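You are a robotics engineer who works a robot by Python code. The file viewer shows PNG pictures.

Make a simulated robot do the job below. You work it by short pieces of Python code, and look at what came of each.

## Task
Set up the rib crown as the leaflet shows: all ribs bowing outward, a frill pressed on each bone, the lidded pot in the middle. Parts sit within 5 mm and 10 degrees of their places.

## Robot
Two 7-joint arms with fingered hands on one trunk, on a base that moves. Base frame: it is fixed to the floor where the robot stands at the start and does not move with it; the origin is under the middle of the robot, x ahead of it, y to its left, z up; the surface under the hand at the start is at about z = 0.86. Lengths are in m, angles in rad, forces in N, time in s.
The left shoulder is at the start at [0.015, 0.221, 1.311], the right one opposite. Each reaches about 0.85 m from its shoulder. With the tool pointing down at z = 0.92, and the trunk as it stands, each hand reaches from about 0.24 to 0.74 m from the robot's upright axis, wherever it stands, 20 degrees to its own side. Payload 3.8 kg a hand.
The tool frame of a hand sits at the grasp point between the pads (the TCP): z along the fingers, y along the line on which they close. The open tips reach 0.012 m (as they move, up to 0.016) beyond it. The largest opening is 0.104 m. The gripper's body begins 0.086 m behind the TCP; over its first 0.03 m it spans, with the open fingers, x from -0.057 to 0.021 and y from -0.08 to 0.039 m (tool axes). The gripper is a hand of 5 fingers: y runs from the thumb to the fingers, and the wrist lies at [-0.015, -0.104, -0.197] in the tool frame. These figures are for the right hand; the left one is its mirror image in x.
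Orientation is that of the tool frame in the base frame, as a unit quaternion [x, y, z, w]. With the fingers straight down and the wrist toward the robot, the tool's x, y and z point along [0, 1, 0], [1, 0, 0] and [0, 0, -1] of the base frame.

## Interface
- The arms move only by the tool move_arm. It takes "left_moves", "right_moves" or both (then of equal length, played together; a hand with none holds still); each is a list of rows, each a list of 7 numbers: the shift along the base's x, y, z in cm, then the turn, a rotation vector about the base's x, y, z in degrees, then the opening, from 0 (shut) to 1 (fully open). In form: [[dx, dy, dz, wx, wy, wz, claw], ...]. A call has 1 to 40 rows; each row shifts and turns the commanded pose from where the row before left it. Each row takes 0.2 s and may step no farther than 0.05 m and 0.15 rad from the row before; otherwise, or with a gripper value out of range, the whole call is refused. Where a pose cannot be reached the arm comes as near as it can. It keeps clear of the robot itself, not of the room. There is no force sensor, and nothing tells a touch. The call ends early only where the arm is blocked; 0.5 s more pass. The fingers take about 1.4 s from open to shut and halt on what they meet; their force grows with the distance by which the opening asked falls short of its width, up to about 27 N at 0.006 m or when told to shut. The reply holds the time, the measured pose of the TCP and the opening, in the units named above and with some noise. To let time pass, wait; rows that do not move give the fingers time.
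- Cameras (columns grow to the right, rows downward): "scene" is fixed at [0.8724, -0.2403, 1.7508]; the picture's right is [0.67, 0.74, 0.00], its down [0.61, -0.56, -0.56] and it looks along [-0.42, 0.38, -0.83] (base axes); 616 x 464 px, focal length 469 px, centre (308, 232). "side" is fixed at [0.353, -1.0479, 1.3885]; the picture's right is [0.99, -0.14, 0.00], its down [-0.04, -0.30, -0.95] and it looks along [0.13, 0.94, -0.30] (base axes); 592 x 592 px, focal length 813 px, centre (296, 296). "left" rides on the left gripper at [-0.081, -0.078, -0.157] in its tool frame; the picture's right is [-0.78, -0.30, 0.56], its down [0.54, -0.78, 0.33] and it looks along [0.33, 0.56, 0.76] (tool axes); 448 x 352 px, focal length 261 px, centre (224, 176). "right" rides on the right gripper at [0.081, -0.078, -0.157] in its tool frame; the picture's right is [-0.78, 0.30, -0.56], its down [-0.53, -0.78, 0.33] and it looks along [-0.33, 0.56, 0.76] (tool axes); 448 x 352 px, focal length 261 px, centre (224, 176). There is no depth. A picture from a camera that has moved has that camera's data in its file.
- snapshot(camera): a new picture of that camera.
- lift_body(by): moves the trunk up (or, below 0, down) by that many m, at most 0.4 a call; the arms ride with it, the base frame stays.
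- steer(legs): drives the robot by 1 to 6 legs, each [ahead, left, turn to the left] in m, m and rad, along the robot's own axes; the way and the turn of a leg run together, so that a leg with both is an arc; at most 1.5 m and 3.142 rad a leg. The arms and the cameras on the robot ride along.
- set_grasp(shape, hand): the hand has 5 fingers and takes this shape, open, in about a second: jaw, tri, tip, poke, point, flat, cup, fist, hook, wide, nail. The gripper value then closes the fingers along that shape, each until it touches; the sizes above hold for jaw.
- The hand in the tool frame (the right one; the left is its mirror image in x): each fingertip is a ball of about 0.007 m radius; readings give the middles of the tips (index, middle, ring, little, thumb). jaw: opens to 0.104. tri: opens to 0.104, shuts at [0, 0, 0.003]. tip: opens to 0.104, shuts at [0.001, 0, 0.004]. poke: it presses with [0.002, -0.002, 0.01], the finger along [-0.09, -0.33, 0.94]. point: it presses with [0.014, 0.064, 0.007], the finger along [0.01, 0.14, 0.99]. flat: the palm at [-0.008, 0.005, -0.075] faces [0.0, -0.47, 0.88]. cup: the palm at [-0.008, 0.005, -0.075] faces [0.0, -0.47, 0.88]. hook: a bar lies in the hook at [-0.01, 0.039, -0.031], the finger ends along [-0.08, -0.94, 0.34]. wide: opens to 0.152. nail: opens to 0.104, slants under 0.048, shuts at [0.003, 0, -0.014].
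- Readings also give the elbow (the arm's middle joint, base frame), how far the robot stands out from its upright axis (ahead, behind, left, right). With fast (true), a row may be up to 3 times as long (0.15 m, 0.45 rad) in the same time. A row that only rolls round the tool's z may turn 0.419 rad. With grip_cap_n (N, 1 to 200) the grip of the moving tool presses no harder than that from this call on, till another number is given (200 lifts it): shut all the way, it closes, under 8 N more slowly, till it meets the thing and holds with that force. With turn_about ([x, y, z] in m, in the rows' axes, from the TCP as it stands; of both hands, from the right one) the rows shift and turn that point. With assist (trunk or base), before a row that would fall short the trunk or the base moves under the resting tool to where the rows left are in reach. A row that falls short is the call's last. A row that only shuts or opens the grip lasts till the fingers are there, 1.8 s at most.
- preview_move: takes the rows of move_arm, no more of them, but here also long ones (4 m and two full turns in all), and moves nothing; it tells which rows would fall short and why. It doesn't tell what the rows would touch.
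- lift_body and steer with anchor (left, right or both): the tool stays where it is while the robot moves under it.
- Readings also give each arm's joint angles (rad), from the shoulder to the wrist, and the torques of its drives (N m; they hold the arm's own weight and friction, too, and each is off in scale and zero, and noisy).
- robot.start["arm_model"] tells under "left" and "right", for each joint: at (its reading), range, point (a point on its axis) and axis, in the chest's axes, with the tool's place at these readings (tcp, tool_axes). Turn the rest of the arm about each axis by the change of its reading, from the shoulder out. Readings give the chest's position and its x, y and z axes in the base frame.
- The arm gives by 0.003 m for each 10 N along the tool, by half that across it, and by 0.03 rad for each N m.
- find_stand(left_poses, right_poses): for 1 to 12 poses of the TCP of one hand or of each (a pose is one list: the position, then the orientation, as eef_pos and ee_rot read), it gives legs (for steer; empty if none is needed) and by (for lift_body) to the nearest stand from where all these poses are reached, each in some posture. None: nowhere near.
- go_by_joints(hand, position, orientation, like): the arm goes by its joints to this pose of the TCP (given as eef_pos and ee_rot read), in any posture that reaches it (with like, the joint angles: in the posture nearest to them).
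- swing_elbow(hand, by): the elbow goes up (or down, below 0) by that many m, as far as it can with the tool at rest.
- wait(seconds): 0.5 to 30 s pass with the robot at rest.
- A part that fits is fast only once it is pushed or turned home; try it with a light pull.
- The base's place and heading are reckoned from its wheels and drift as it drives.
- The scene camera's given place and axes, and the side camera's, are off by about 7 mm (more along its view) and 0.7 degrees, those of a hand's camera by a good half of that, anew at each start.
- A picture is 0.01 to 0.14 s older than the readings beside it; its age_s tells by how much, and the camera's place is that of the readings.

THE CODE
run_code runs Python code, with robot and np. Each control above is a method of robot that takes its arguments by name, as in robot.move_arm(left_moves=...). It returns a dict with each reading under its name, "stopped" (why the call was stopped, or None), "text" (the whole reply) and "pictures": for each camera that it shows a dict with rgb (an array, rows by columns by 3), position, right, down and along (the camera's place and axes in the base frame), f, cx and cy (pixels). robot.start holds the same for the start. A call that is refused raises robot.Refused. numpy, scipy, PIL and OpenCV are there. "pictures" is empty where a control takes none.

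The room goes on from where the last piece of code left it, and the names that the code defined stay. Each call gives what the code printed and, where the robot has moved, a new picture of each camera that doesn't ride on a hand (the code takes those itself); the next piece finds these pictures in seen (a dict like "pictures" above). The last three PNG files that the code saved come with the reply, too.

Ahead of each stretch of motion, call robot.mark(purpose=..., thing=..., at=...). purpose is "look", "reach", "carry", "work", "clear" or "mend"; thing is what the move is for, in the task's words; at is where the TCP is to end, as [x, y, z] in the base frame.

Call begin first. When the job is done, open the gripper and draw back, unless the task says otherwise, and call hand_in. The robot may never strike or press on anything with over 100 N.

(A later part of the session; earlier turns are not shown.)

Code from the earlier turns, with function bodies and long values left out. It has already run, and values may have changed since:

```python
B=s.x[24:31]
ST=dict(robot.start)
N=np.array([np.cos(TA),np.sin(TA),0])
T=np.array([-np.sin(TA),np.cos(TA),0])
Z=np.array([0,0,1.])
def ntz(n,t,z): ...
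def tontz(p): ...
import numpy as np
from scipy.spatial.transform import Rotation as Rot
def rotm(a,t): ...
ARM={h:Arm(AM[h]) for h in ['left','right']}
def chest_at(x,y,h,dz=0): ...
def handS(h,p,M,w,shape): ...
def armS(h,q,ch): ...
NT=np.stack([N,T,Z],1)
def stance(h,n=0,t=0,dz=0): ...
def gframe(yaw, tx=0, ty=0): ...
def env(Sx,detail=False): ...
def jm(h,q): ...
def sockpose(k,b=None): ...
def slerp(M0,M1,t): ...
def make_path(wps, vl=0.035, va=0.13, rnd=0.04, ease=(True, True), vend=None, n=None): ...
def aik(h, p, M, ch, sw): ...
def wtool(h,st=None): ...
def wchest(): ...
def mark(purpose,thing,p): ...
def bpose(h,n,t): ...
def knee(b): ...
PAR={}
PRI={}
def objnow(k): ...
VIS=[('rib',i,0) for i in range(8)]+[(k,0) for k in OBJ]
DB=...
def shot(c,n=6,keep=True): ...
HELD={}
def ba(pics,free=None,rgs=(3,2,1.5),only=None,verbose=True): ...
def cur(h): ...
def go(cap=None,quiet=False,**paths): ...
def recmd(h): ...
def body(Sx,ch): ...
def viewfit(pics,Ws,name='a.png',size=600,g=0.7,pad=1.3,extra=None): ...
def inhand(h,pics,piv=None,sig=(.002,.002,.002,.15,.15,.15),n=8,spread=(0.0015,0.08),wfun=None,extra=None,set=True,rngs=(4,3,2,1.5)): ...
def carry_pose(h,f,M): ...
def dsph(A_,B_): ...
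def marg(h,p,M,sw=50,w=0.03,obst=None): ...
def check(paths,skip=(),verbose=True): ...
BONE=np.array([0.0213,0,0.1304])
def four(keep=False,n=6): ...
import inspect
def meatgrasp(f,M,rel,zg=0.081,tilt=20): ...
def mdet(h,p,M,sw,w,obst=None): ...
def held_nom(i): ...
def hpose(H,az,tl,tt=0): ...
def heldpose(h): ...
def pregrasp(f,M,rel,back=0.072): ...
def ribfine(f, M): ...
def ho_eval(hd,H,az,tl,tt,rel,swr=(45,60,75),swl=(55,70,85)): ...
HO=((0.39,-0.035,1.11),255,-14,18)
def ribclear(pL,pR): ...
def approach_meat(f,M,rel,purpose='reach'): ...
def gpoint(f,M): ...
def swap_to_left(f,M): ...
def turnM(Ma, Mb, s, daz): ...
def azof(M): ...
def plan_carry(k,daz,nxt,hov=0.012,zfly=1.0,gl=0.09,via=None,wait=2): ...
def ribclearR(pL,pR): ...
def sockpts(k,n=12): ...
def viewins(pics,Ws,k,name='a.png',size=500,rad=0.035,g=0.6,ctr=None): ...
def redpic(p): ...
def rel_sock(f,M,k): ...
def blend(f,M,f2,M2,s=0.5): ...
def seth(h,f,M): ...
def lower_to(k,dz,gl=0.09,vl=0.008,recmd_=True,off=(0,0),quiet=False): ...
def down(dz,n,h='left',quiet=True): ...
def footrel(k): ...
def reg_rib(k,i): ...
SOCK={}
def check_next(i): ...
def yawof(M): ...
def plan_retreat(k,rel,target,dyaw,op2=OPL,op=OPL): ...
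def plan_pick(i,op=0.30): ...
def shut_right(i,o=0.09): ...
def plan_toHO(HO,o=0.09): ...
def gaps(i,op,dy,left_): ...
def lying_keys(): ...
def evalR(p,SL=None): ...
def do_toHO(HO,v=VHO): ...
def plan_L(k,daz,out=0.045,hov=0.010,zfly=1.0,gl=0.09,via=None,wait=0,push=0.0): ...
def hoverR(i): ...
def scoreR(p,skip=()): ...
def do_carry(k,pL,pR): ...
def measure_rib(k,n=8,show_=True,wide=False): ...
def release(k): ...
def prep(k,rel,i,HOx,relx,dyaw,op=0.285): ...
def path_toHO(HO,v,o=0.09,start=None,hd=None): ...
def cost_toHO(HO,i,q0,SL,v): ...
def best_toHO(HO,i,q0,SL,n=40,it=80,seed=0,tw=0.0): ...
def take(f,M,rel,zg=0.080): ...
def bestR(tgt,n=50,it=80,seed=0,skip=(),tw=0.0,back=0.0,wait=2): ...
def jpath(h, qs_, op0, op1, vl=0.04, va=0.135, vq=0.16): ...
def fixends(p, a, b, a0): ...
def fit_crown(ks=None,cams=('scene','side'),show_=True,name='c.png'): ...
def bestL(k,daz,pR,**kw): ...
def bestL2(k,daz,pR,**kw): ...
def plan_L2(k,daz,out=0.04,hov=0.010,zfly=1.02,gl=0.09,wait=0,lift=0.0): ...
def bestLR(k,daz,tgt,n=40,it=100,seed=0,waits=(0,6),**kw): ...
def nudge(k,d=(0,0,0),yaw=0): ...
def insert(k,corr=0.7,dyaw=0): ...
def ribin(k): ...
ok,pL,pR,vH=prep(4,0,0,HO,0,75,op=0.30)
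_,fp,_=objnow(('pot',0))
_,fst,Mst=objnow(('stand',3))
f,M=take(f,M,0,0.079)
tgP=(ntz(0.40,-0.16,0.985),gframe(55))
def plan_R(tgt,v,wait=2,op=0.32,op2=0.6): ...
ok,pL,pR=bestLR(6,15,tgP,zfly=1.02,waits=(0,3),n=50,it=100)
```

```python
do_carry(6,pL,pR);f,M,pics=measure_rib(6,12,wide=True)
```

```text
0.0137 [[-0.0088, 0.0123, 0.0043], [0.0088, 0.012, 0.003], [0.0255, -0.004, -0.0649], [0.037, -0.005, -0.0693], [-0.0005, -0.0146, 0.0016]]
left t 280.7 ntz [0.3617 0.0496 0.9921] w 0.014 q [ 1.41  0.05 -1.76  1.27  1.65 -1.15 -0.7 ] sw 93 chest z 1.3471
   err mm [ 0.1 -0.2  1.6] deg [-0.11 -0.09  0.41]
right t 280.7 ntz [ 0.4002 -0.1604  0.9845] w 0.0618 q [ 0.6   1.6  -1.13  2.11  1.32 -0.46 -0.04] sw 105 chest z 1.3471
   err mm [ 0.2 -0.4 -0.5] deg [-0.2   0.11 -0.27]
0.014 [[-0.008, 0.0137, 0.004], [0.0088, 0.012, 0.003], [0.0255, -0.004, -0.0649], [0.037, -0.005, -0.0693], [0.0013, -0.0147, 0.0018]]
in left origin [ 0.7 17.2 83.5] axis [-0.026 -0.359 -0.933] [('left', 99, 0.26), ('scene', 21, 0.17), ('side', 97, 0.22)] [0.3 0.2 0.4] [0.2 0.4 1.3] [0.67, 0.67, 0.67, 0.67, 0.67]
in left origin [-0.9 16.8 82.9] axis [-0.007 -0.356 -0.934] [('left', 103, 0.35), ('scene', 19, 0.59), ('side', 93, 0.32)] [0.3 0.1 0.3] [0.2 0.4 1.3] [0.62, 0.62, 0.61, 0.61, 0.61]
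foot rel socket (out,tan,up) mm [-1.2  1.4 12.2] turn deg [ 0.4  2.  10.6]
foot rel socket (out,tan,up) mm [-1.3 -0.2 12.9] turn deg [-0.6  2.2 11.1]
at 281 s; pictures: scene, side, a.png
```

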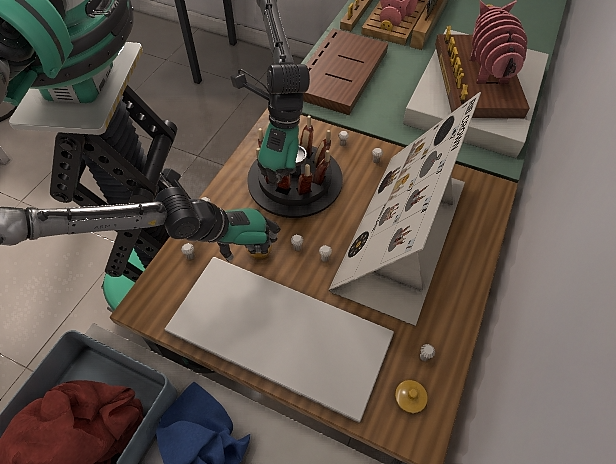

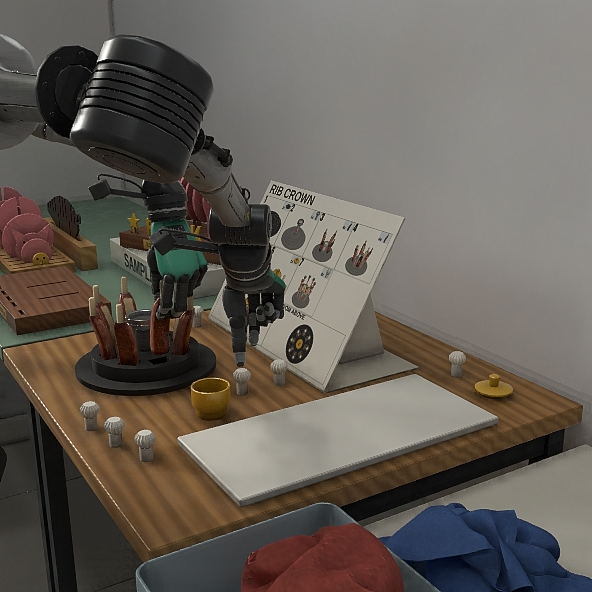

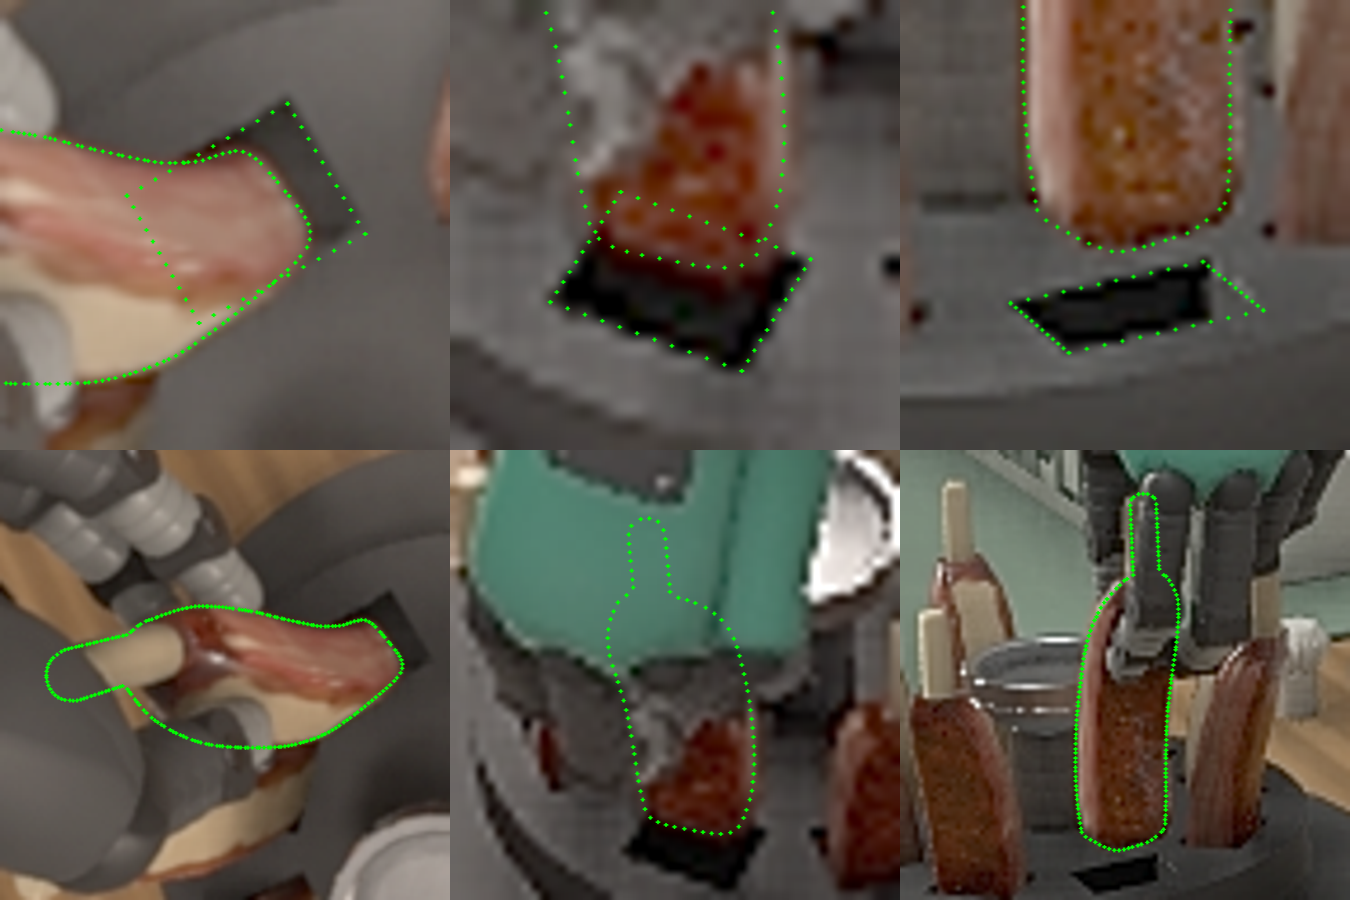

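```python
nudge(6,(0.4,0.5,0),-4)
lower_to(6,0.004);print(footrel(6))
if insert(6,0.6):
    release(6)
    ps=[shot('right',6,True),shot('scene',6,True),shot('side',6,True)];k=('pot',0);old=PAR[k].copy();obs,sg=ba(ps,free=[k],only=[k],rgs=(4,3,2,1.5));print(np.round((PAR[k]-old)*1000,1))
    V,fp,_=objnow(k);viewfit(ps,[fp+V],'b.png',size=450)
else: f,M,pics=measure_rib(6)
```

```text
left t 281.8 ntz [0.3594 0.0522 0.9847] w 0.0141 q [ 1.38  0.07 -1.75  1.27  1.67 -1.16 -0.85] sw 91 chest z 1.3471
   err mm [0.6 0.5 0.5] deg [ 0.11  0.12 -0.25]
[-0.7  0.5  4.5]
[ 1.7  0.5 -1.3] (array([-2.9,  0.9, -8.4]), array([-0.02, -0.28,  0.07]))
resistance
in left origin [-4.7 14.5 85.9] axis [ 0.062 -0.333 -0.941] [('left', 115, 0.26), ('scene', 14, 0.37), ('side', 72, 0.19)] [0.4 0.2 0.6] [0.2 0.4 1.1] [0.67, 0.66, 0.66, 0.66, 0.66]
in left origin [-5.5 13.7 84.1] axis [ 0.071 -0.326 -0.943] [('left', 115, 0.33), ('scene', 11, 0.62), ('side', 68, 0.2)] [0.4 0.2 0.7] [0.2 0.4 1.1] [0.63, 0.63, 0.63, 0.62, 0.62]
foot rel socket (out,tan,up) mm [-2.6 -4.4 -2.8] turn deg [-4.5  2.  -0.7]
foot rel socket (out,tan,up) mm [-2.7 -5.2 -0.8] turn deg [-5.   2.6  2. ]
at 283 s; pictures: scene, side, a.png
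```

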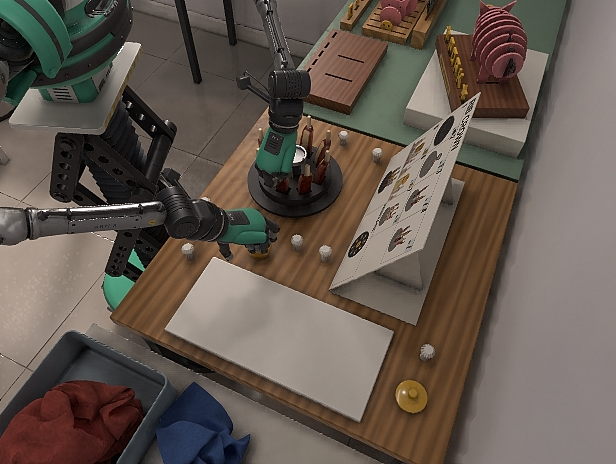

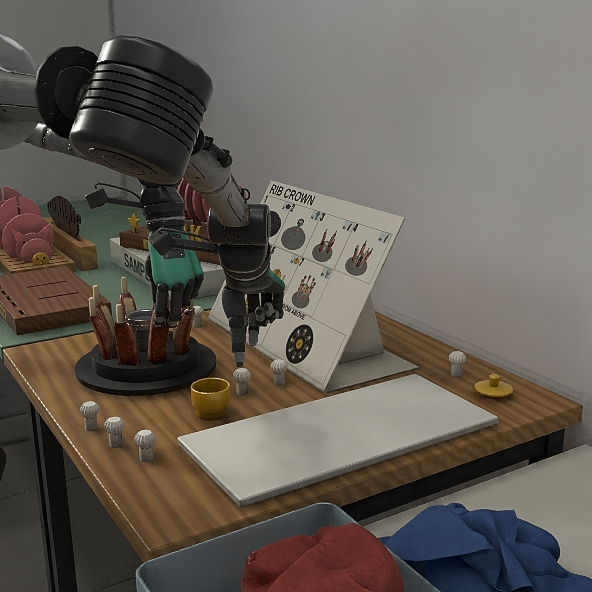

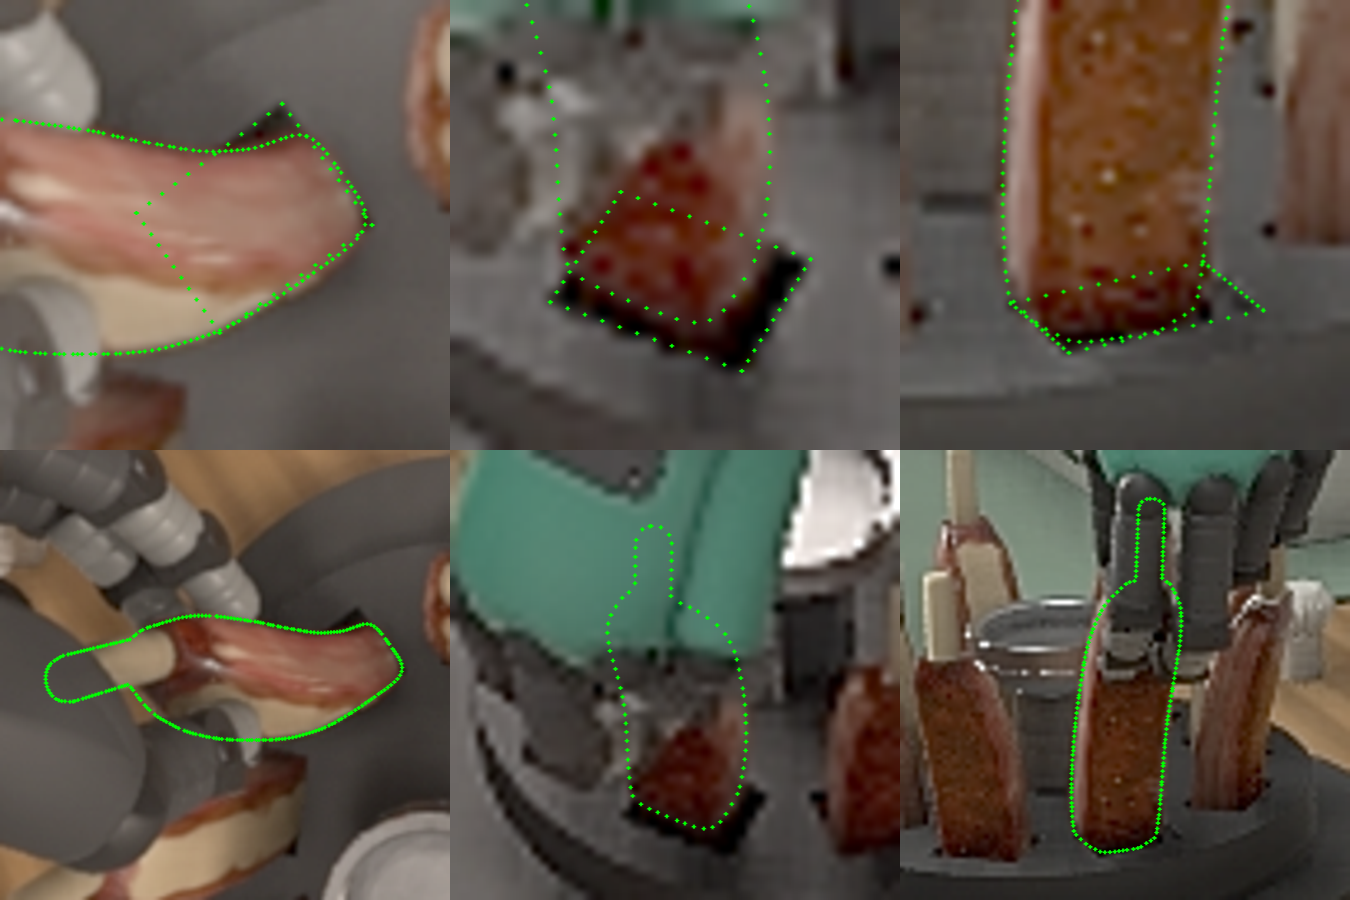

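```python
mark('mend','rib',carry_pose('left',*ribin(6))[0])
fs,Ms=sockpose(6);f,M=heldpose('left');recmd('left');x,M_,o=cur('left')
pt,Mt=carry_pose('left',fs+Z*0.006,rotm(Z,np.radians(3))@Ms)
go(left=[(x+Z*0.004,M_,o),(x*0.5+pt*0.5+Z*0.003,slerp(M_,Mt,0.5),o),(pt,Mt,o)])
f,M,pics=measure_rib(6,12,wide=True);print(ST['left_fingertips'])
```

```text
left t 284.0 ntz [0.357  0.0515 0.9808] w 0.0132 q [ 1.41  0.14 -1.78  1.4   1.61 -1.03 -0.75] sw 93 chest z 1.3454
   err mm [-0.6  1.  -6.9] deg [-0.06  0.19 -0.04]
in left origin [-2.4 15.5 82.6] axis [ 0.014 -0.354 -0.935] [('left', 106, 0.3), ('scene', 23, 0.36), ('side', 80, 0.31)] [0.3 0.2 0.6] [0.2 0.4 1.2] [0.68, 0.67, 0.67, 0.67, 0.67]
in left origin [-3.3 15.2 84.2] axis [ 0.035 -0.336 -0.941] [('left', 101, 0.32), ('scene', 22, 0.36), ('side', 65, 0.42)] [0.4 0.2 0.7] [0.2 0.4 1.3] [0.62, 0.61, 0.61, 0.6, 0.6]
foot rel socket (out,tan,up) mm [1.3 1.4 1.4] turn deg [ 2.6 -1.7  4.6]
foot rel socket (out,tan,up) mm [ 0.5  0.7 -0.1] turn deg [ 1.5 -0.6  8.4]
[[-0.0091, 0.0126, 0.0051], [0.0086, 0.0113, 0.0042], [0.0255, -0.004, -0.0649], [0.037, -0.005, -0.0693], [0.0003, -0.0159, 0.0014]]
at 284 s; pictures: scene, side, a.png
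```

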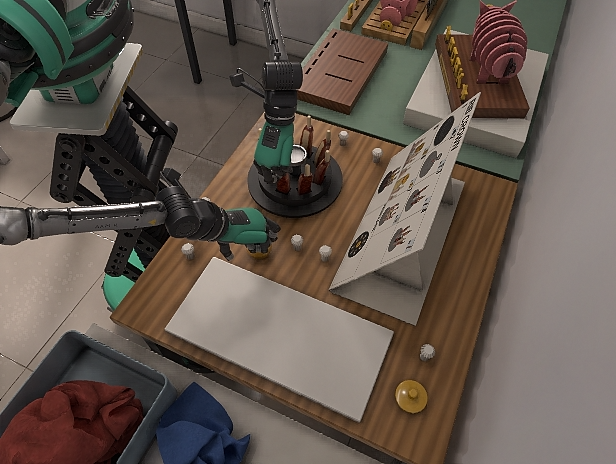

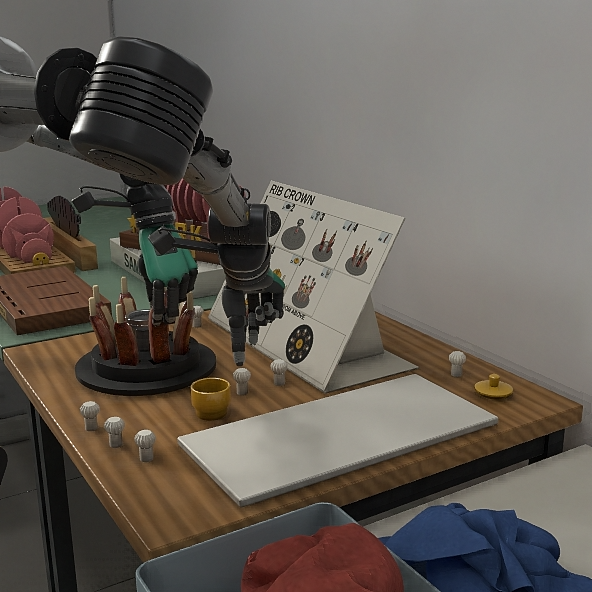

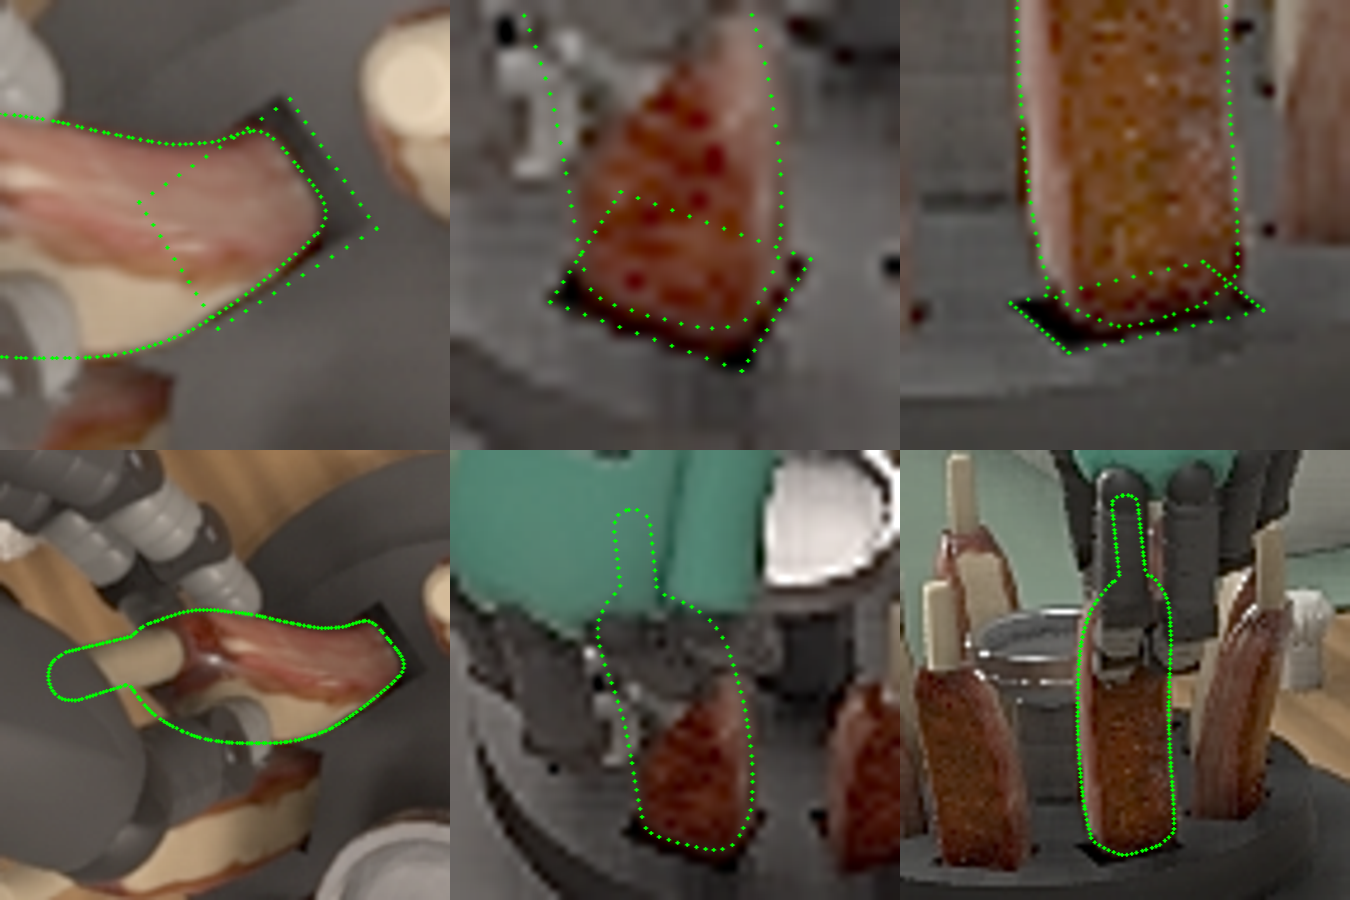

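```python
nudge(6,(0.1,0.4,0),-4.5);recmd('left');x,M_,o=cur('left');pt,Mt=carry_pose('left',fs+Z*0.002,Ms)
go(left=[(x*0.4+pt*0.6+Z*0.0005,slerp(M_,Mt,0.6),o),(pt,Mt,o)]);print(footrel(6))
f,M,pics=measure_rib(6,8)
```

```text
left t 284.9 ntz [0.3574 0.0502 0.9819] w 0.0135 q [ 1.4   0.1  -1.78  1.34  1.65 -1.09 -0.8 ] sw 93 chest z 1.3454
   err mm [-0.8 -0.4  0.2] deg [-0.07  0.04  0.15]
[ 0.4 -0.9  2.2]
in left origin [-2.2 16.2 83.8] axis [ 0.007 -0.354 -0.935] [('left', 100, 0.33), ('scene', 27, 0.3), ('side', 93, 0.28)] [0.3 0.2 0.4] [0.2 0.4 1.3] [0.65, 0.65, 0.65, 0.64, 0.64]
in left origin [-2.5 16.  83.8] axis [-0.004 -0.356 -0.934] [('left', 102, 0.49), ('scene', 24, 0.3), ('side', 91, 0.28)] [0.3 0.1 0.3] [0.2 0.4 1.4] [0.59, 0.58, 0.58, 0.58, 0.58]
foot rel socket (out,tan,up) mm [ 0.9 -0.8  1.3] turn deg [ 0.8 -0.4  5.4]
foot rel socket (out,tan,up) mm [ 0.7 -1.1  1.4] turn deg [ 1.4 -0.6  8.1]
at 285 s; pictures: scene, side, a.png
```

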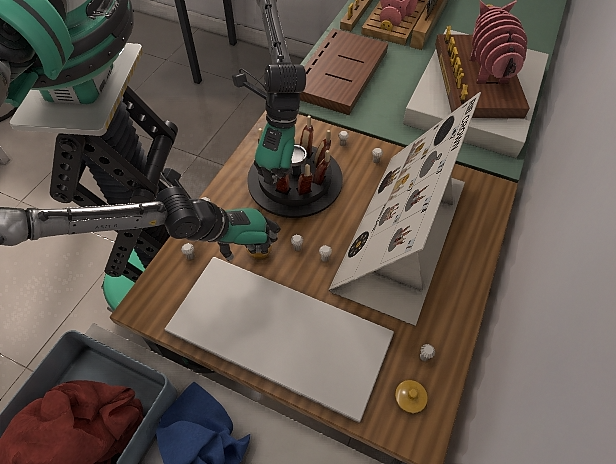

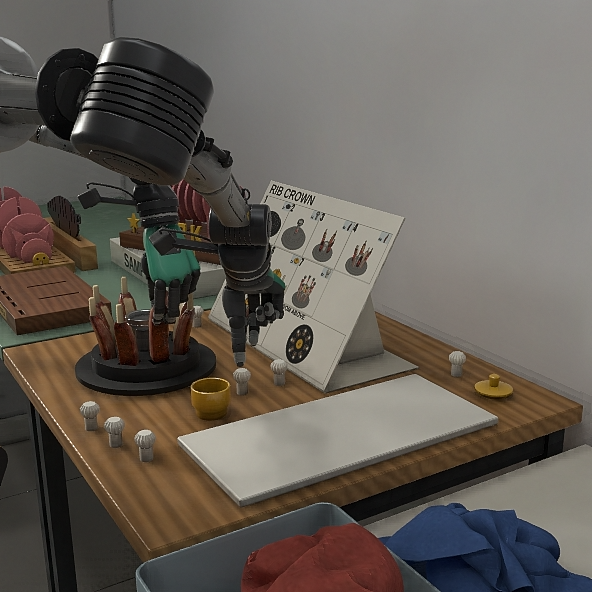

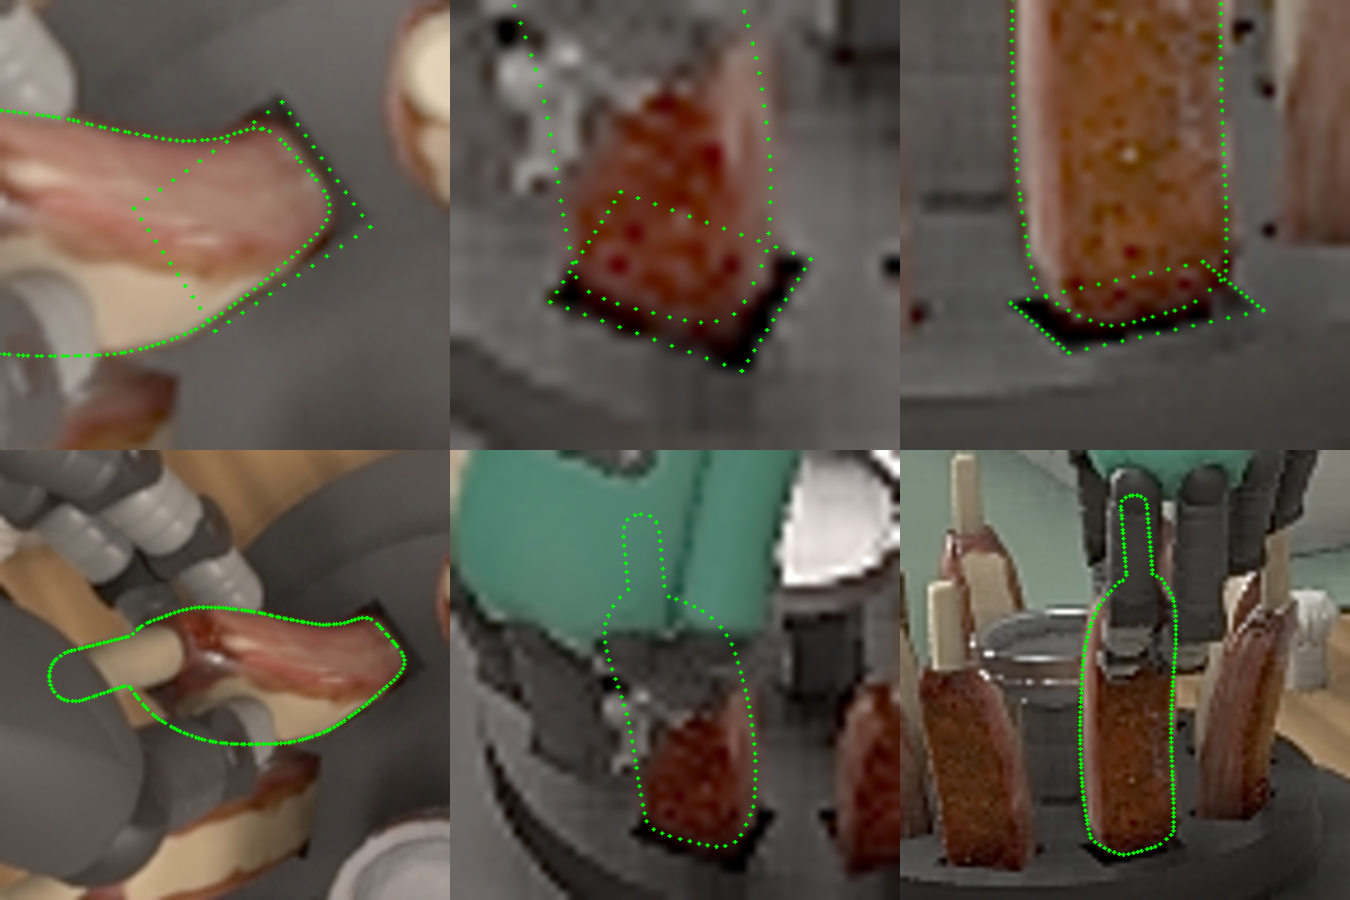

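```python
mark('carry','rib',carry_pose('left',*ribin(6))[0])
if insert(6,0.5):
    release(6)
    ps=[shot('right',6,True),shot('scene',6,True),shot('side',6,True)];k=('pot',0);old=PAR[k].copy();obs,sg=ba(ps,free=[k],only=[k],rgs=(4,3,2,1.5));print(np.round((PAR[k]-old)*1000,1))
    V,fp,_=objnow(k);viewfit(ps,[fp+V],'b.png',size=450)
else: f,M,pics=measure_rib(6)
```

```text
[-0.   1.1 -5.8] (array([-2. ,  0.1, -0.1]), array([-0.1 , -0.61,  0.06]))
[  0.1   1.1 -25.9] (array([-2.9, -0.7, -5.6]), array([ 0.13, -0.77,  0.12])) [[-0.0092, 0.0123, 0.0027], [0.0085, 0.0119, 0.003], [0.0255, -0.004, -0.0649], [0.037, -0.005, -0.0693], [0.0007, -0.0167, 0.0022]]
right 287.8 112 med 0.61 | scene 287.8 9 med 0.32 | side 287.8 84 med 0.19 | 
[-0.3 -0.1]
at 288 s; pictures: scene, side, b.png
```

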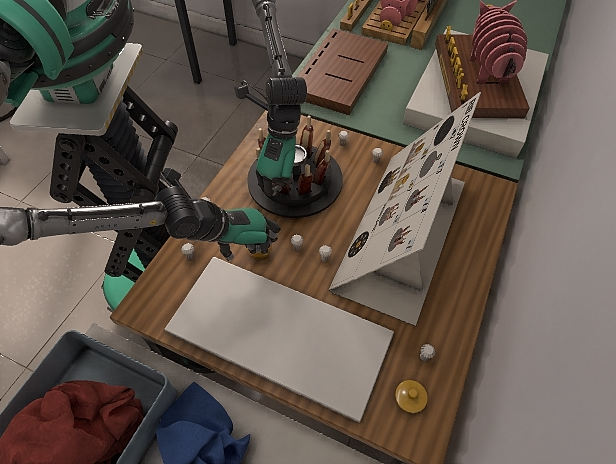

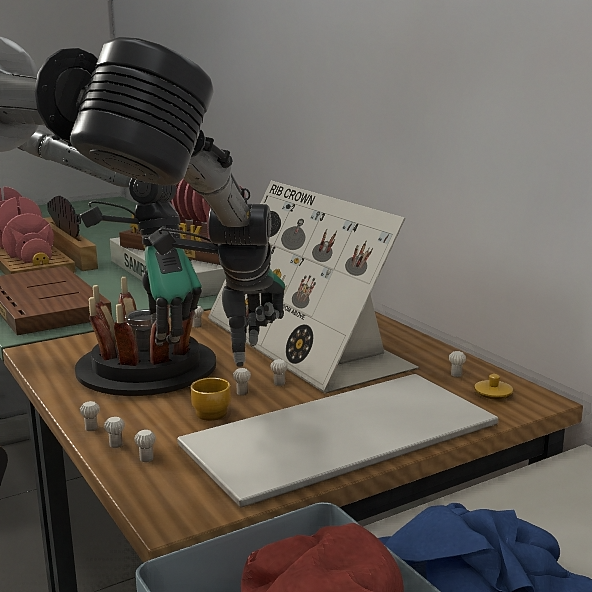

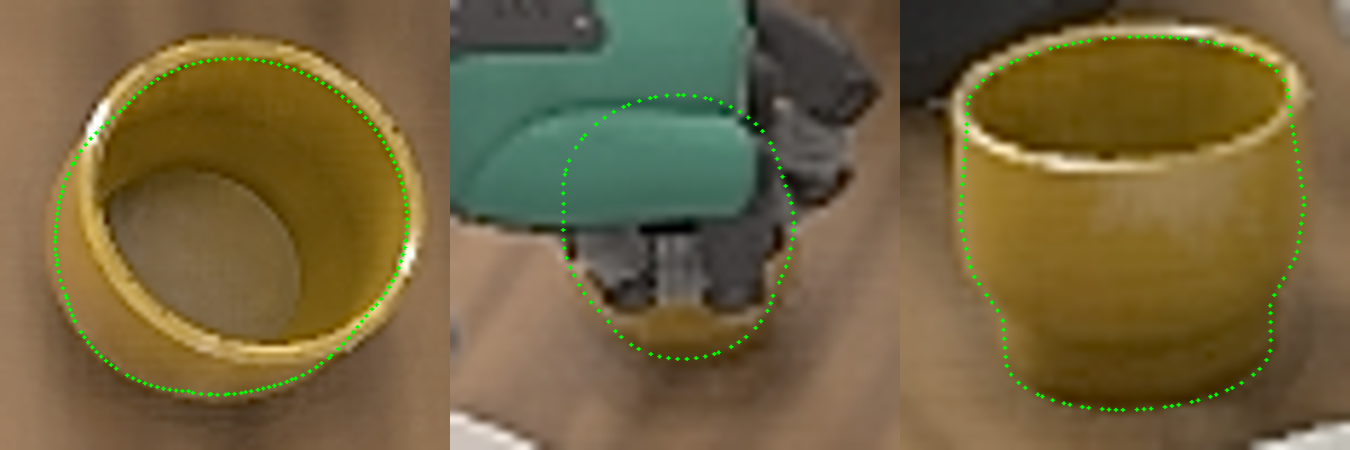

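```python
ks=('shape','pot');PAR[ks]=np.array([0.0091,0.018,0.0257,0.0414,0.0455,0.0222,0.0224,0.0275,0.0292,0.0293,0.0293]);PRI[ks]=(PAR[ks].copy(),np.full(11,0.0007))
pp_=[p for p in DB if ('pot',0) in p['vis'] and (p['cam']=='side' or p in ps)][-8:] if False else ps
obs,sg=ba(ps,free=[('pot',0),ks],only=[('pot',0)],rgs=(1.5,1.2,1.0));print(np.round(PAR[ks]*1000,1),PAR[('pot',0)])
V,fp,_=objnow(('pot',0));viewfit(ps,[fp+V],'b.png',size=450)
```

```text
right 287.8 120 med 0.18 | scene 287.8 8 med 0.26 | side 287.8 85 med 0.22 | 
[ 9.1 17.9 25.7 41.4 45.9 22.3 22.4 28.1 28.7 28.8 29.1] [0.3815 0.0617]
at 288 s; pictures: b.png
```

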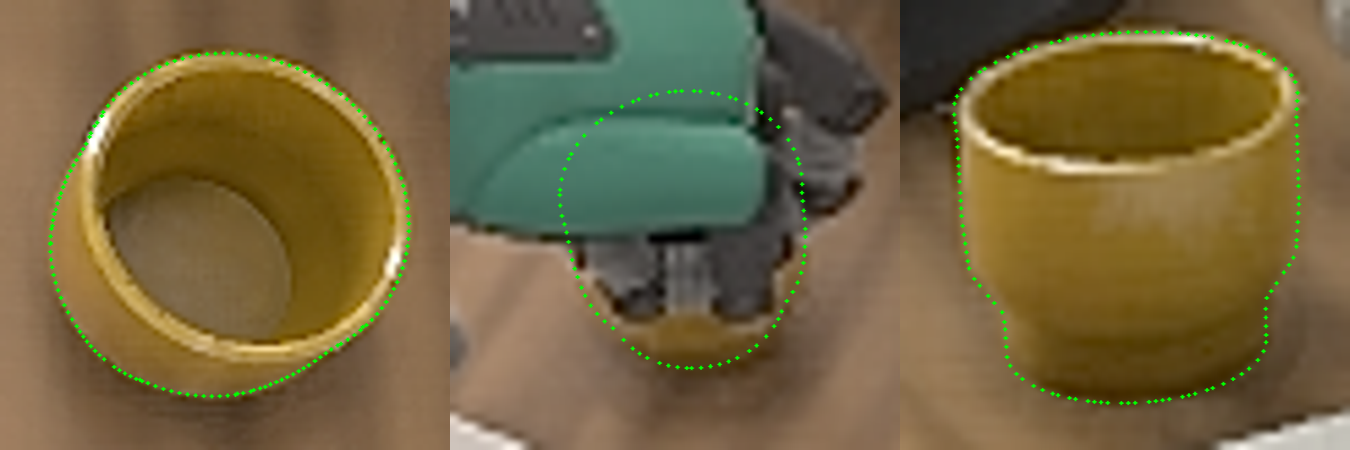

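```python
FR={n:objnow((n,0))[1] for n in['f%d'%i for i in range(8)]+['lid']}
print({n:tontz(p) for n,p in FR.items()})
print(ST['chest position'],wchest()[0],tontz(wchest()[0]));print({k:ST[k] for k in ST if 'base' in k or 'stand' in k or 'out' in k})
```

```text
{'f0': array([ 0.2083, -0.0432,  0.8611]), 'f1': array([ 0.222 , -0.11  ,  0.8611]), 'f2': array([ 0.2437, -0.1696,  0.8611]), 'f3': array([ 0.4496, -0.0483,  0.8611]), 'f4': array([ 0.5172, -0.0471,  0.8611]), 'f5': array([0.4172, 0.2986, 0.8611]), 'f6': array([0.5183, 0.2784, 0.8611]), 'f7': array([ 0.7844, -0.171 ,  0.8611]), 'lid': array([ 0.7837, -0.2575,  0.8611])}
[-0.0686, -0.0363, 1.3454] [-0.0679 -0.0368  1.3454] [-0.0769 -0.0075  1.3454]
{'stands out': [0.473, 0.372, 0.334, 0.579], "right joints allow a turn about the tool's z of": [0.0, 0.0], "left joints allow a turn about the tool's z of": [0.873, -2.793]}
at 288 s; pictures: none, as the robot has not moved
```

```python
def bonetip(k): f_,M_=ribin(k);return f_+M_@BONE
def mg(h,p,M,ch,sws=(60,85),w=0.04):
    best=-1
    hs=handS(h,p,M,w,'tri');eh=min((body(hs,ch)-0.01)*10,(env(hs)-0.003)*25)
    out=[]
    for sw in sws:
        Q=aik(h,p,M,ch,sw)
        if not Q: return -1
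        q=Q[0];a=armS(h,q,ch)[5:];out.append(min(jm(h,q),q[3]-0.45,abs(q[5])-0.15,(body(a,ch)-0.01)*10,(env(a)-0.01)*10,eh))
    return min(out)
def reachtab(ch,names,bones=range(8),yaws=range(-150,181,30)):
    for n in names:
        for h in('left','right'):
            r=[min(mg(h,FR[n]+Z*dz,gframe(y),ch) for dz in(0.031,0.09)) for y in yaws];print(n,h[0],' '.join('%5.2f'%v if v>0 else '    .' for v in r))
    for k in bones:
        for h in('left','right'):
            p=bonetip(k) if k<8 else np.r_[B[:2],1.0];r=[min(mg(h,p+Z*dz,gframe(y),ch) for dz in(0.012,0.06)) for y in yaws];print('b%d'%k,h[0],' '.join('%5.2f'%v if v>0 else '    .' for v in r))
print('     '+' '.join('%5d'%y for y in range(-150,181,30)))
reachtab(wchest(),['f%d'%i for i in range(7)],range(9))
print('stance B');chB=stance(50,-0.025,-0.03);print(tontz(chB[0]))
reachtab(chB,list(FR),range(9))
```

```text
-150  -120   -90   -60   -30     0    30    60    90   120   150   180
f0 l  0.32  0.48  0.46  0.24  0.03     .     .     .     .     .     .  0.12
f0 r  0.05     .     .     .     .     .     .     .  0.09  0.24  0.39  0.26
f1 l  0.06  0.28  0.42  0.14  0.15     .     .     .     .     .     .     .
f1 r     .     .     .     .     .     .     .     .  0.11  0.25  0.36  0.15
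f2 l     .  0.03  0.20  0.22  0.13     .     .     .     .     .     .     .
f2 r     .     .     .     .     .     .     .     .  0.10  0.33  0.24  0.04
f3 l     .     .     .  0.14  0.23  0.13     .     .     .     .     .     .
f3 r     .     .     .  0.02  0.28  0.48  0.48  0.42  0.48  0.48  0.27  0.05
f4 l     .     .     .     .     .     .     .     .     .     .     .     .
f4 r     .     .  0.01  0.14  0.33  0.33  0.32  0.44  0.48  0.20     .     .
f5 l     .     .     .  0.44  0.44  0.48  0.48  0.43  0.20     .     .     .
f5 r     .     .     .     .     .  0.05  0.31  0.40  0.06     .     .     .
f6 l     .     .     .     .     .  0.30  0.31     .     .     .     .     .
f6 r     .     .     .     .     .     .     .     .     .     .     .     .
b0 l     .     .  0.39  0.69  0.64  0.68  0.38  0.12     .     .     .     .
b0 r     .     .     .     .  0.02  0.30  0.62  0.67  0.68  0.59  0.28     .
b1 l     .  0.02  0.52  0.74  0.63  0.70  0.39  0.09     .     .     .     .
b1 r     .     .     .     .  0.02  0.27  0.58  0.70  0.65  0.65  0.16     .
b2 l     .  0.21  0.51  0.72  0.59  0.49  0.32  0.00     .     .     .     .
b2 r     .     .     .     .     .  0.17  0.48  0.71  0.63  0.70  0.42     .
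b3 l     .  0.27  0.55  0.53  0.35  0.26  0.21     .     .     .     .     .
b3 r     .     .     .     .     .  0.03  0.36  0.47  0.60  0.73  0.48  0.18
b4 l  0.08  0.36  0.62  0.41  0.25  0.20  0.08     .     .     .     .     .
b4 r     .     .     .     .     .     .  0.25  0.24  0.36  0.57  0.47  0.18
b5 l  0.13  0.41  0.68  0.52  0.38  0.36  0.06     .     .     .     .     .
b5 r     .     .     .     .     .  0.01  0.12  0.16  0.31  0.51  0.39  0.12
b6 l  0.11  0.40  0.64  0.63  0.63  0.48  0.16     .     .     .     .     .
b6 r     .     .     .     .     .  0.15  0.22  0.29  0.47  0.58  0.31  0.03
b7 l     .     .  0.50  0.65  0.69  0.60  0.29  0.05     .     .     .     .
b7 r     .     .     .     .     .  0.25  0.46  0.54  0.68  0.56  0.27     .
b8 l  0.03  0.31  0.61  0.66  0.58  0.52  0.22     .     .     .     .     .
b8 r     .     .     .     .     .  0.13  0.44  0.47  0.63  0.66  0.38  0.09
stance B
[-0.0414 -0.0495  1.3106]
f0 l     .  0.17  0.12     .     .     .     .     .     .     .     .     .
f0 r  0.11  0.02     .     .     .     .     .     .     .     .     .  0.05
f1 l     .     .  0.04     .     .     .     .     .     .     .     .     .
f1 r     .     .     .     .     .     .     .     .     .     .     .     .
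f2 l     .     .     .     .     .     .     .     .     .     .     .     .
f2 r     .     .     .     .     .     .     .     .     .     .     .     .
f3 l     .     .     .     .     .     .     .     .     .     .     .     .
f3 r     .     .     .     .  0.08  0.07     .     .  0.09  0.30  0.27  0.02
f4 l     .     .     .     .     .     .     .     .     .     .     .     .
f4 r     .     .     .     .  0.17  0.26  0.14  0.14  0.29  0.36     .     .
f5 l     .     .     .     .  0.09  0.43  0.39  0.21     .     .     .     .
f5 r     .     .     .     .  0.05  0.25  0.48  0.48  0.48  0.48  0.32     .
f6 l     .     .     .     .     .     .     .     .     .     .     .     .
f6 r     .     .     .     .  0.04  0.30  0.29  0.43  0.48  0.21     .     .
f7 l     .     .     .     .     .     .     .     .     .     .     .     .
f7 r     .     .     .     .     .     .     .     .     .     .     .     .
lid l     .     .     .     .     .     .     .     .     .     .     .     .
lid r     .     .     .     .  0.30  0.48  0.12     .     .     .     .     .
b0 l     .     .     .  0.04  0.23  0.24  0.12     .     .     .     .     .
b0 r     .     .     .     .     .     .  0.22  0.26  0.41  0.60  0.34  0.06
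b1 l     .     .     .  0.21  0.39  0.41  0.31  0.13     .     .     .     .
b1 r     .     .     .     .     .     .  0.29  0.34  0.47  0.66  0.41  0.12
b2 l     .     .  0.24  0.49  0.61  0.62  0.47  0.17     .     .     .     .
b2 r     .     .     .     .     .     .  0.17  0.28  0.38  0.57  0.49  0.21
b3 l     .  0.09  0.39  0.66  0.67  0.53  0.36  0.03     .     .     .     .
b3 r  0.01     .     .     .     .     .  0.04  0.10  0.17  0.34  0.54  0.28
b4 l     .  0.17  0.47  0.67  0.51  0.40  0.24     .     .     .     .     .
b4 r  0.03     .     .     .     .     .     .     .     .  0.11  0.31  0.29
b5 l     .  0.16  0.36  0.51  0.56  0.49  0.20     .     .     .     .     .
b5 r     .     .     .     .     .     .     .     .     .  0.04  0.23  0.21
b6 l     .     .  0.12  0.29  0.36  0.30  0.15     .     .     .     .     .
b6 r     .     .     .     .     .     .     .     .     .  0.18  0.35  0.10
b7 l     .     .     .  0.12  0.23  0.20  0.07     .     .     .     .     .
b7 r     .     .     .     .     .     .  0.00  0.06  0.22  0.43  0.31  0.05
b8 l     .     .  0.22  0.42  0.51  0.48  0.36  0.08     .     .     .     .
b8 r     .     .     .     .     .     .  0.04  0.03  0.15  0.35  0.44  0.17
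at 288 s; pictures: none, as the robot has not moved
```

```python
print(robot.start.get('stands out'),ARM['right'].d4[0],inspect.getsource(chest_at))
print([k for k in ST if k not in('text',)][:60])
dzc=wchest()[0][2]-stance(20)[0][2];print('dz',dzc,tontz(stance(20,-0.055,0.003,dzc)[0]),tontz(wchest()[0]),np.degrees(np.arctan2(*(wchest()[1][:,0]@NT)[[1,0]])),wchest()[1][:,2]@NT)
res=[]
for h in(40,45,50,55,60,70,80):
    n0=0.172-0.022-knee(bpose(h,0,0))
    for t0 in(-0.04,0.0,0.03):
        ch=stance(h,n0,t0,dzc);best=(-1,)
        for y in range(20,71,10):
            for tx in(-10,-5,0,5,10):
                for ty in(0,8):
                    m=min(mg('right',FR['f7']+Z*dz,gframe(y,tx,ty),ch,sws=(70,)) for dz in(0.031,0.085));s=min(m,0.3)-0.01*(abs(tx)+abs(ty))
                    if s>best[0]: best=(round(s,2),round(float(m),2),y,tx,ty)
        ml=max(min(mg('right',FR['lid']+Z*dz,gframe(y),ch,sws=(70,)) for dz in(0.025,0.08)) for y in(-15,0,15,30));mp=max((min(mg('right',np.r_[B[:2],z],gframe(y),ch,sws=(70,)) for z in(1.02,1.07)),y) for y in(90,105,120,135,150))
        print(h,round(n0,3),t0,best,'lid %.2f'%ml,'pot',np.round(mp,2))
```

```text
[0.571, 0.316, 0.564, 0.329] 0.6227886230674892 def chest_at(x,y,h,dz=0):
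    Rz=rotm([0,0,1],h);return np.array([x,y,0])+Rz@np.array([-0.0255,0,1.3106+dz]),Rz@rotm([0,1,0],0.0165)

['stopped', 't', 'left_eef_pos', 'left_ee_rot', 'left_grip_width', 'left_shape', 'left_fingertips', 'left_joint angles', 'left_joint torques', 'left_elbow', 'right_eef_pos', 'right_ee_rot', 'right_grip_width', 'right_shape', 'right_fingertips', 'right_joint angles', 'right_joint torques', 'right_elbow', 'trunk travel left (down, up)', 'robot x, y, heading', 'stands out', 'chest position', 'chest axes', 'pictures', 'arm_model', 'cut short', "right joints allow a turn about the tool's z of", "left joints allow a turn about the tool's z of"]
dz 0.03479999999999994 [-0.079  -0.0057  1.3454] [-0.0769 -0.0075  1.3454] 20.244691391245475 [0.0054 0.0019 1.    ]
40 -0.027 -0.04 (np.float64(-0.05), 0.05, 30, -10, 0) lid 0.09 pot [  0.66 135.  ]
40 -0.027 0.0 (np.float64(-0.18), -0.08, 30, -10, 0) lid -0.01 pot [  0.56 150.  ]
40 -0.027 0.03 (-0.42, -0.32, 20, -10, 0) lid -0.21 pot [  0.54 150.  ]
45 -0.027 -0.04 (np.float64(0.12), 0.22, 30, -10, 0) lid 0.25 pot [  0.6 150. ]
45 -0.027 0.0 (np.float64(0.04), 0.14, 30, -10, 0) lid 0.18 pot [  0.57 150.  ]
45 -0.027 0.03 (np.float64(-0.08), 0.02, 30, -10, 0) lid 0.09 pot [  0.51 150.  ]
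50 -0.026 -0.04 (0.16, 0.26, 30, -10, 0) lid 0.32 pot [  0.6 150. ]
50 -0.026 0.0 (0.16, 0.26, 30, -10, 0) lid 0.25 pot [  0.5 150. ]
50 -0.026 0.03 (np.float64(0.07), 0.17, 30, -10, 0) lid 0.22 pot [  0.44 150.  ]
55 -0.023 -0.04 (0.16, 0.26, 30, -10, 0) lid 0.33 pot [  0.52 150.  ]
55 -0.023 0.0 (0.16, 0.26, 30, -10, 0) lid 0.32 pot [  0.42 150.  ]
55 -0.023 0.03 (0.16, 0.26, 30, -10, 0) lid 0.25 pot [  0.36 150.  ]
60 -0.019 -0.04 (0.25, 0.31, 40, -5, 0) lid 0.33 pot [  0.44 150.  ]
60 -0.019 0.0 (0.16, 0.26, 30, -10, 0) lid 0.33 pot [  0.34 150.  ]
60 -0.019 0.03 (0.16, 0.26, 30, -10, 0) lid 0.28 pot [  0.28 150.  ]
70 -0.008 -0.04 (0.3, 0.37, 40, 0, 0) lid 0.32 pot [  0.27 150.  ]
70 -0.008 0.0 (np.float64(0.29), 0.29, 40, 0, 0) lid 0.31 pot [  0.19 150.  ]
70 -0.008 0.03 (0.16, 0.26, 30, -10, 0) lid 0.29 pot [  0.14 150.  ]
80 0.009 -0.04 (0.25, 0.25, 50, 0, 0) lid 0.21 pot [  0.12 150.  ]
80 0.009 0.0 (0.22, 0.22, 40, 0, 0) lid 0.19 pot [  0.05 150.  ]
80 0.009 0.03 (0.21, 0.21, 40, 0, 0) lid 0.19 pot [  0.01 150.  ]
at 288 s; pictures: none, as the robot has not moved
```

```python
YP=80;_,fp,_=objnow(('pot',0));cP=fp+Z*0.034;MP=gframe(YP);cP=cP+MP[:,1]*0.0005
parkL=(FR['f5']+Z*0.18,gframe(-45))
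pL=plan_retreat(6,0,parkL,45,op2=0.42)
xr,MR,o=cur('right');OPP=0.72
pR=make_path([(xr,MR,o),(cP+Z*0.075,slerp(MR,MP,0.9),OPP),(cP+Z*0.035,MP,OPP),(cP,MP,OPP)],vl=0.028,rnd=0.02);pR=[(xr,MR,o)]*7+pR
d=np.round([dsph(handS('left',p,M_,o*.104,'tri'),ribfine(*ribin(6))) for p,M_,o in pL],3);print(d[:8])
V,fp,_=objnow(('pot',0));potpts=np.c_[(fp+V[::2,::3]).reshape(-1,3),np.zeros(V[::2,::3].size//3)]
print(np.round([dsph(handS('right',p,M_,o*.104,'tri'),potpts) for p,M_,o in pR[7:]],3))
ok=check({'left':pL,'right':pR},skip=[('pot',0),SOCK[6]]);print(ok)
```

```text
[0.01  0.014 0.019 0.026 0.042 0.071 0.104 0.131]
[0.067 0.062 0.057 0.053 0.036 0.015 0.007 0.006 0.004]
left 13 {'parts': (0.022, 0), 'jm': (0.481, 0)} [ 1.36  0.74 -1.56  1.41  1.8  -0.85 -0.63] 90
right 16 {'table': (0.025, 15), 'parts': (0.037, 15), 'jm': (0.404, 0)} [ 0.56  1.24 -1.18  1.86  1.53 -0.55 -0.69] 95
  hands apart min 0.099 at 1
True
at 288 s; pictures: scene, side
```

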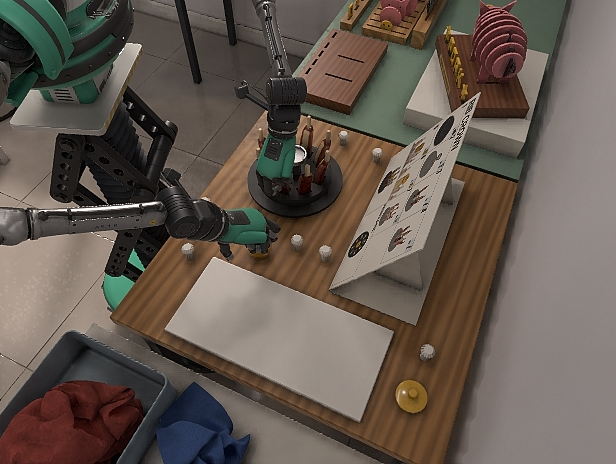

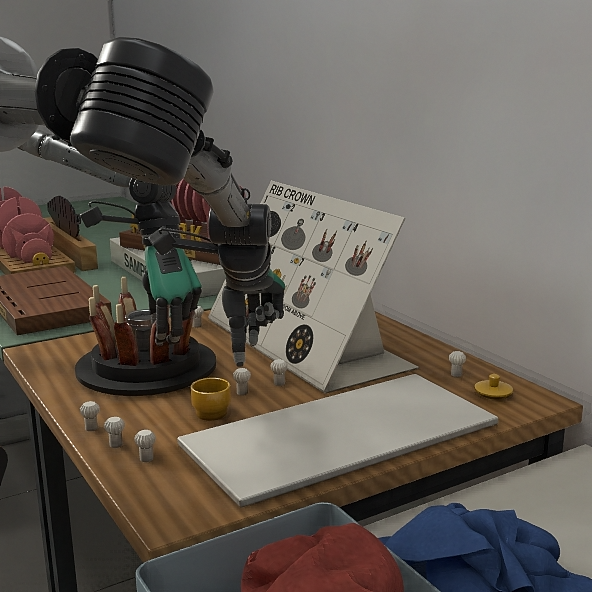

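```python
mark('reach','pot',cP);go(left=pL,right=pR)
x,Mt=wtool('right');print('pot in tool',np.round(Mt.T@(fp+Z*0.03-x)*1000,1))
ps=fit_crown()
p_=shot('right',6,False);viewfit([p_,ps[0],ps[1]],[fp+V],'a.png',size=450,pad=1.8)
if np.abs((Mt.T@(fp-x))[:2]).max()<0.003:
    go(right=[(cP,MP,0.47)],cap=200,quiet=True);print(ST['right_grip_width'],ST['right_fingertips'])
    x,Mt=wtool('right');HELD['right']=('pot',Mt.T@(fp-x),Mt.T);VIS.remove(('pot',0))
    pics=four(False,6);pics=[pics[0]]+pics[2:];f,M=inhand('right',pics,piv=[0,0,0.03],sig=(.002,.002,.001,.04,.04,.001),rngs=(2.5,2,1.5));print(tontz(f),M[:,2]@NT);viewfit(pics,[f+V@M.T],'b.png',size=450,pad=1.8)
```

```text
left t 291.7 ntz [0.4185 0.2981 1.0415] w 0.043 q [ 1.36  0.74 -1.57  1.41  1.81 -0.85 -0.63] sw 90 chest z 1.3458
   err mm [ 1.3 -0.5  0.4] deg [ 0.02 -0.11 -0.23]
right t 291.7 ntz [ 0.3733 -0.0897  0.896 ] w 0.075 q [ 0.61  1.25 -1.24  1.87  1.53 -0.54 -0.67] sw 96 chest z 1.3458
   err mm [-2.4  0.9  0.9] deg [-0.12  0.39 -0.24]
pot in tool [-2.5 -0.9  4.9]
1 foot [  0.3  -0.2 -26.2] turn [-0.1 -0.3 -0.9] tip [ 20.8  -0.4 104.3] sig z 2.2
7 foot [  0.2   0.5 -25.3] turn [-0.2 -1.1 -0.5] tip [ 18.9   0.7 105.5] sig z 0.6
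3 foot [ -0.7  -0.3 -24.5] turn [ 0.1 -0.9 -0.8] tip [ 18.7  -0.9 106.2] sig z 0.4
5 foot [ -0.    0.1 -24.5] turn [-0.9 -0.2 -3.8] tip [ 20.8   0.7 106. ] sig z 0.6
2 foot [ -0.4   0.5 -24.8] turn [-0.1 -0.9 -1. ] tip [ 18.9   0.3 105.9] sig z 0.5
0 foot [ -0.7  -0.2 -23.7] turn [ 0.9 -0.9 -2.5] tip [ 18.5  -3.  107. ] sig z 2.3
4 foot [  0.1   0.2 -24.4] turn [-0.6 -0.2  3.1] tip [ 21.    2.7 106.1] sig z 0.6
6 foot [ -0.6   0.3 -26.4] turn [ 0.5 -1.4 -1.4] tip [ 17.5  -1.4 104.4] sig z 1.2
0.0466 [[0.0094, 0.0313, 0.0042], [-0.0091, 0.0329, 0.0036], [-0.0246, -0.0069, -0.0613], [-0.0362, -0.008, -0.0669], [0.0006, -0.032, 0.0021]]
in right origin [-4.4  1.5 34.3] axis [ 0.025 -0.059 -0.998] [('right', 88, 0.31), ('scene', 26, 0.63), ('side', 99, 0.29)] [0.1 0.3 0.3] [0.8 0.5 0.1] [0.57, 0.57, 0.57, 0.57, 0.57]
[ 0.3776 -0.0888  0.8621] [-0.0281 -0.0511  0.9983]
at 293 s; pictures: scene, side, c.png, a.png, b.png
```

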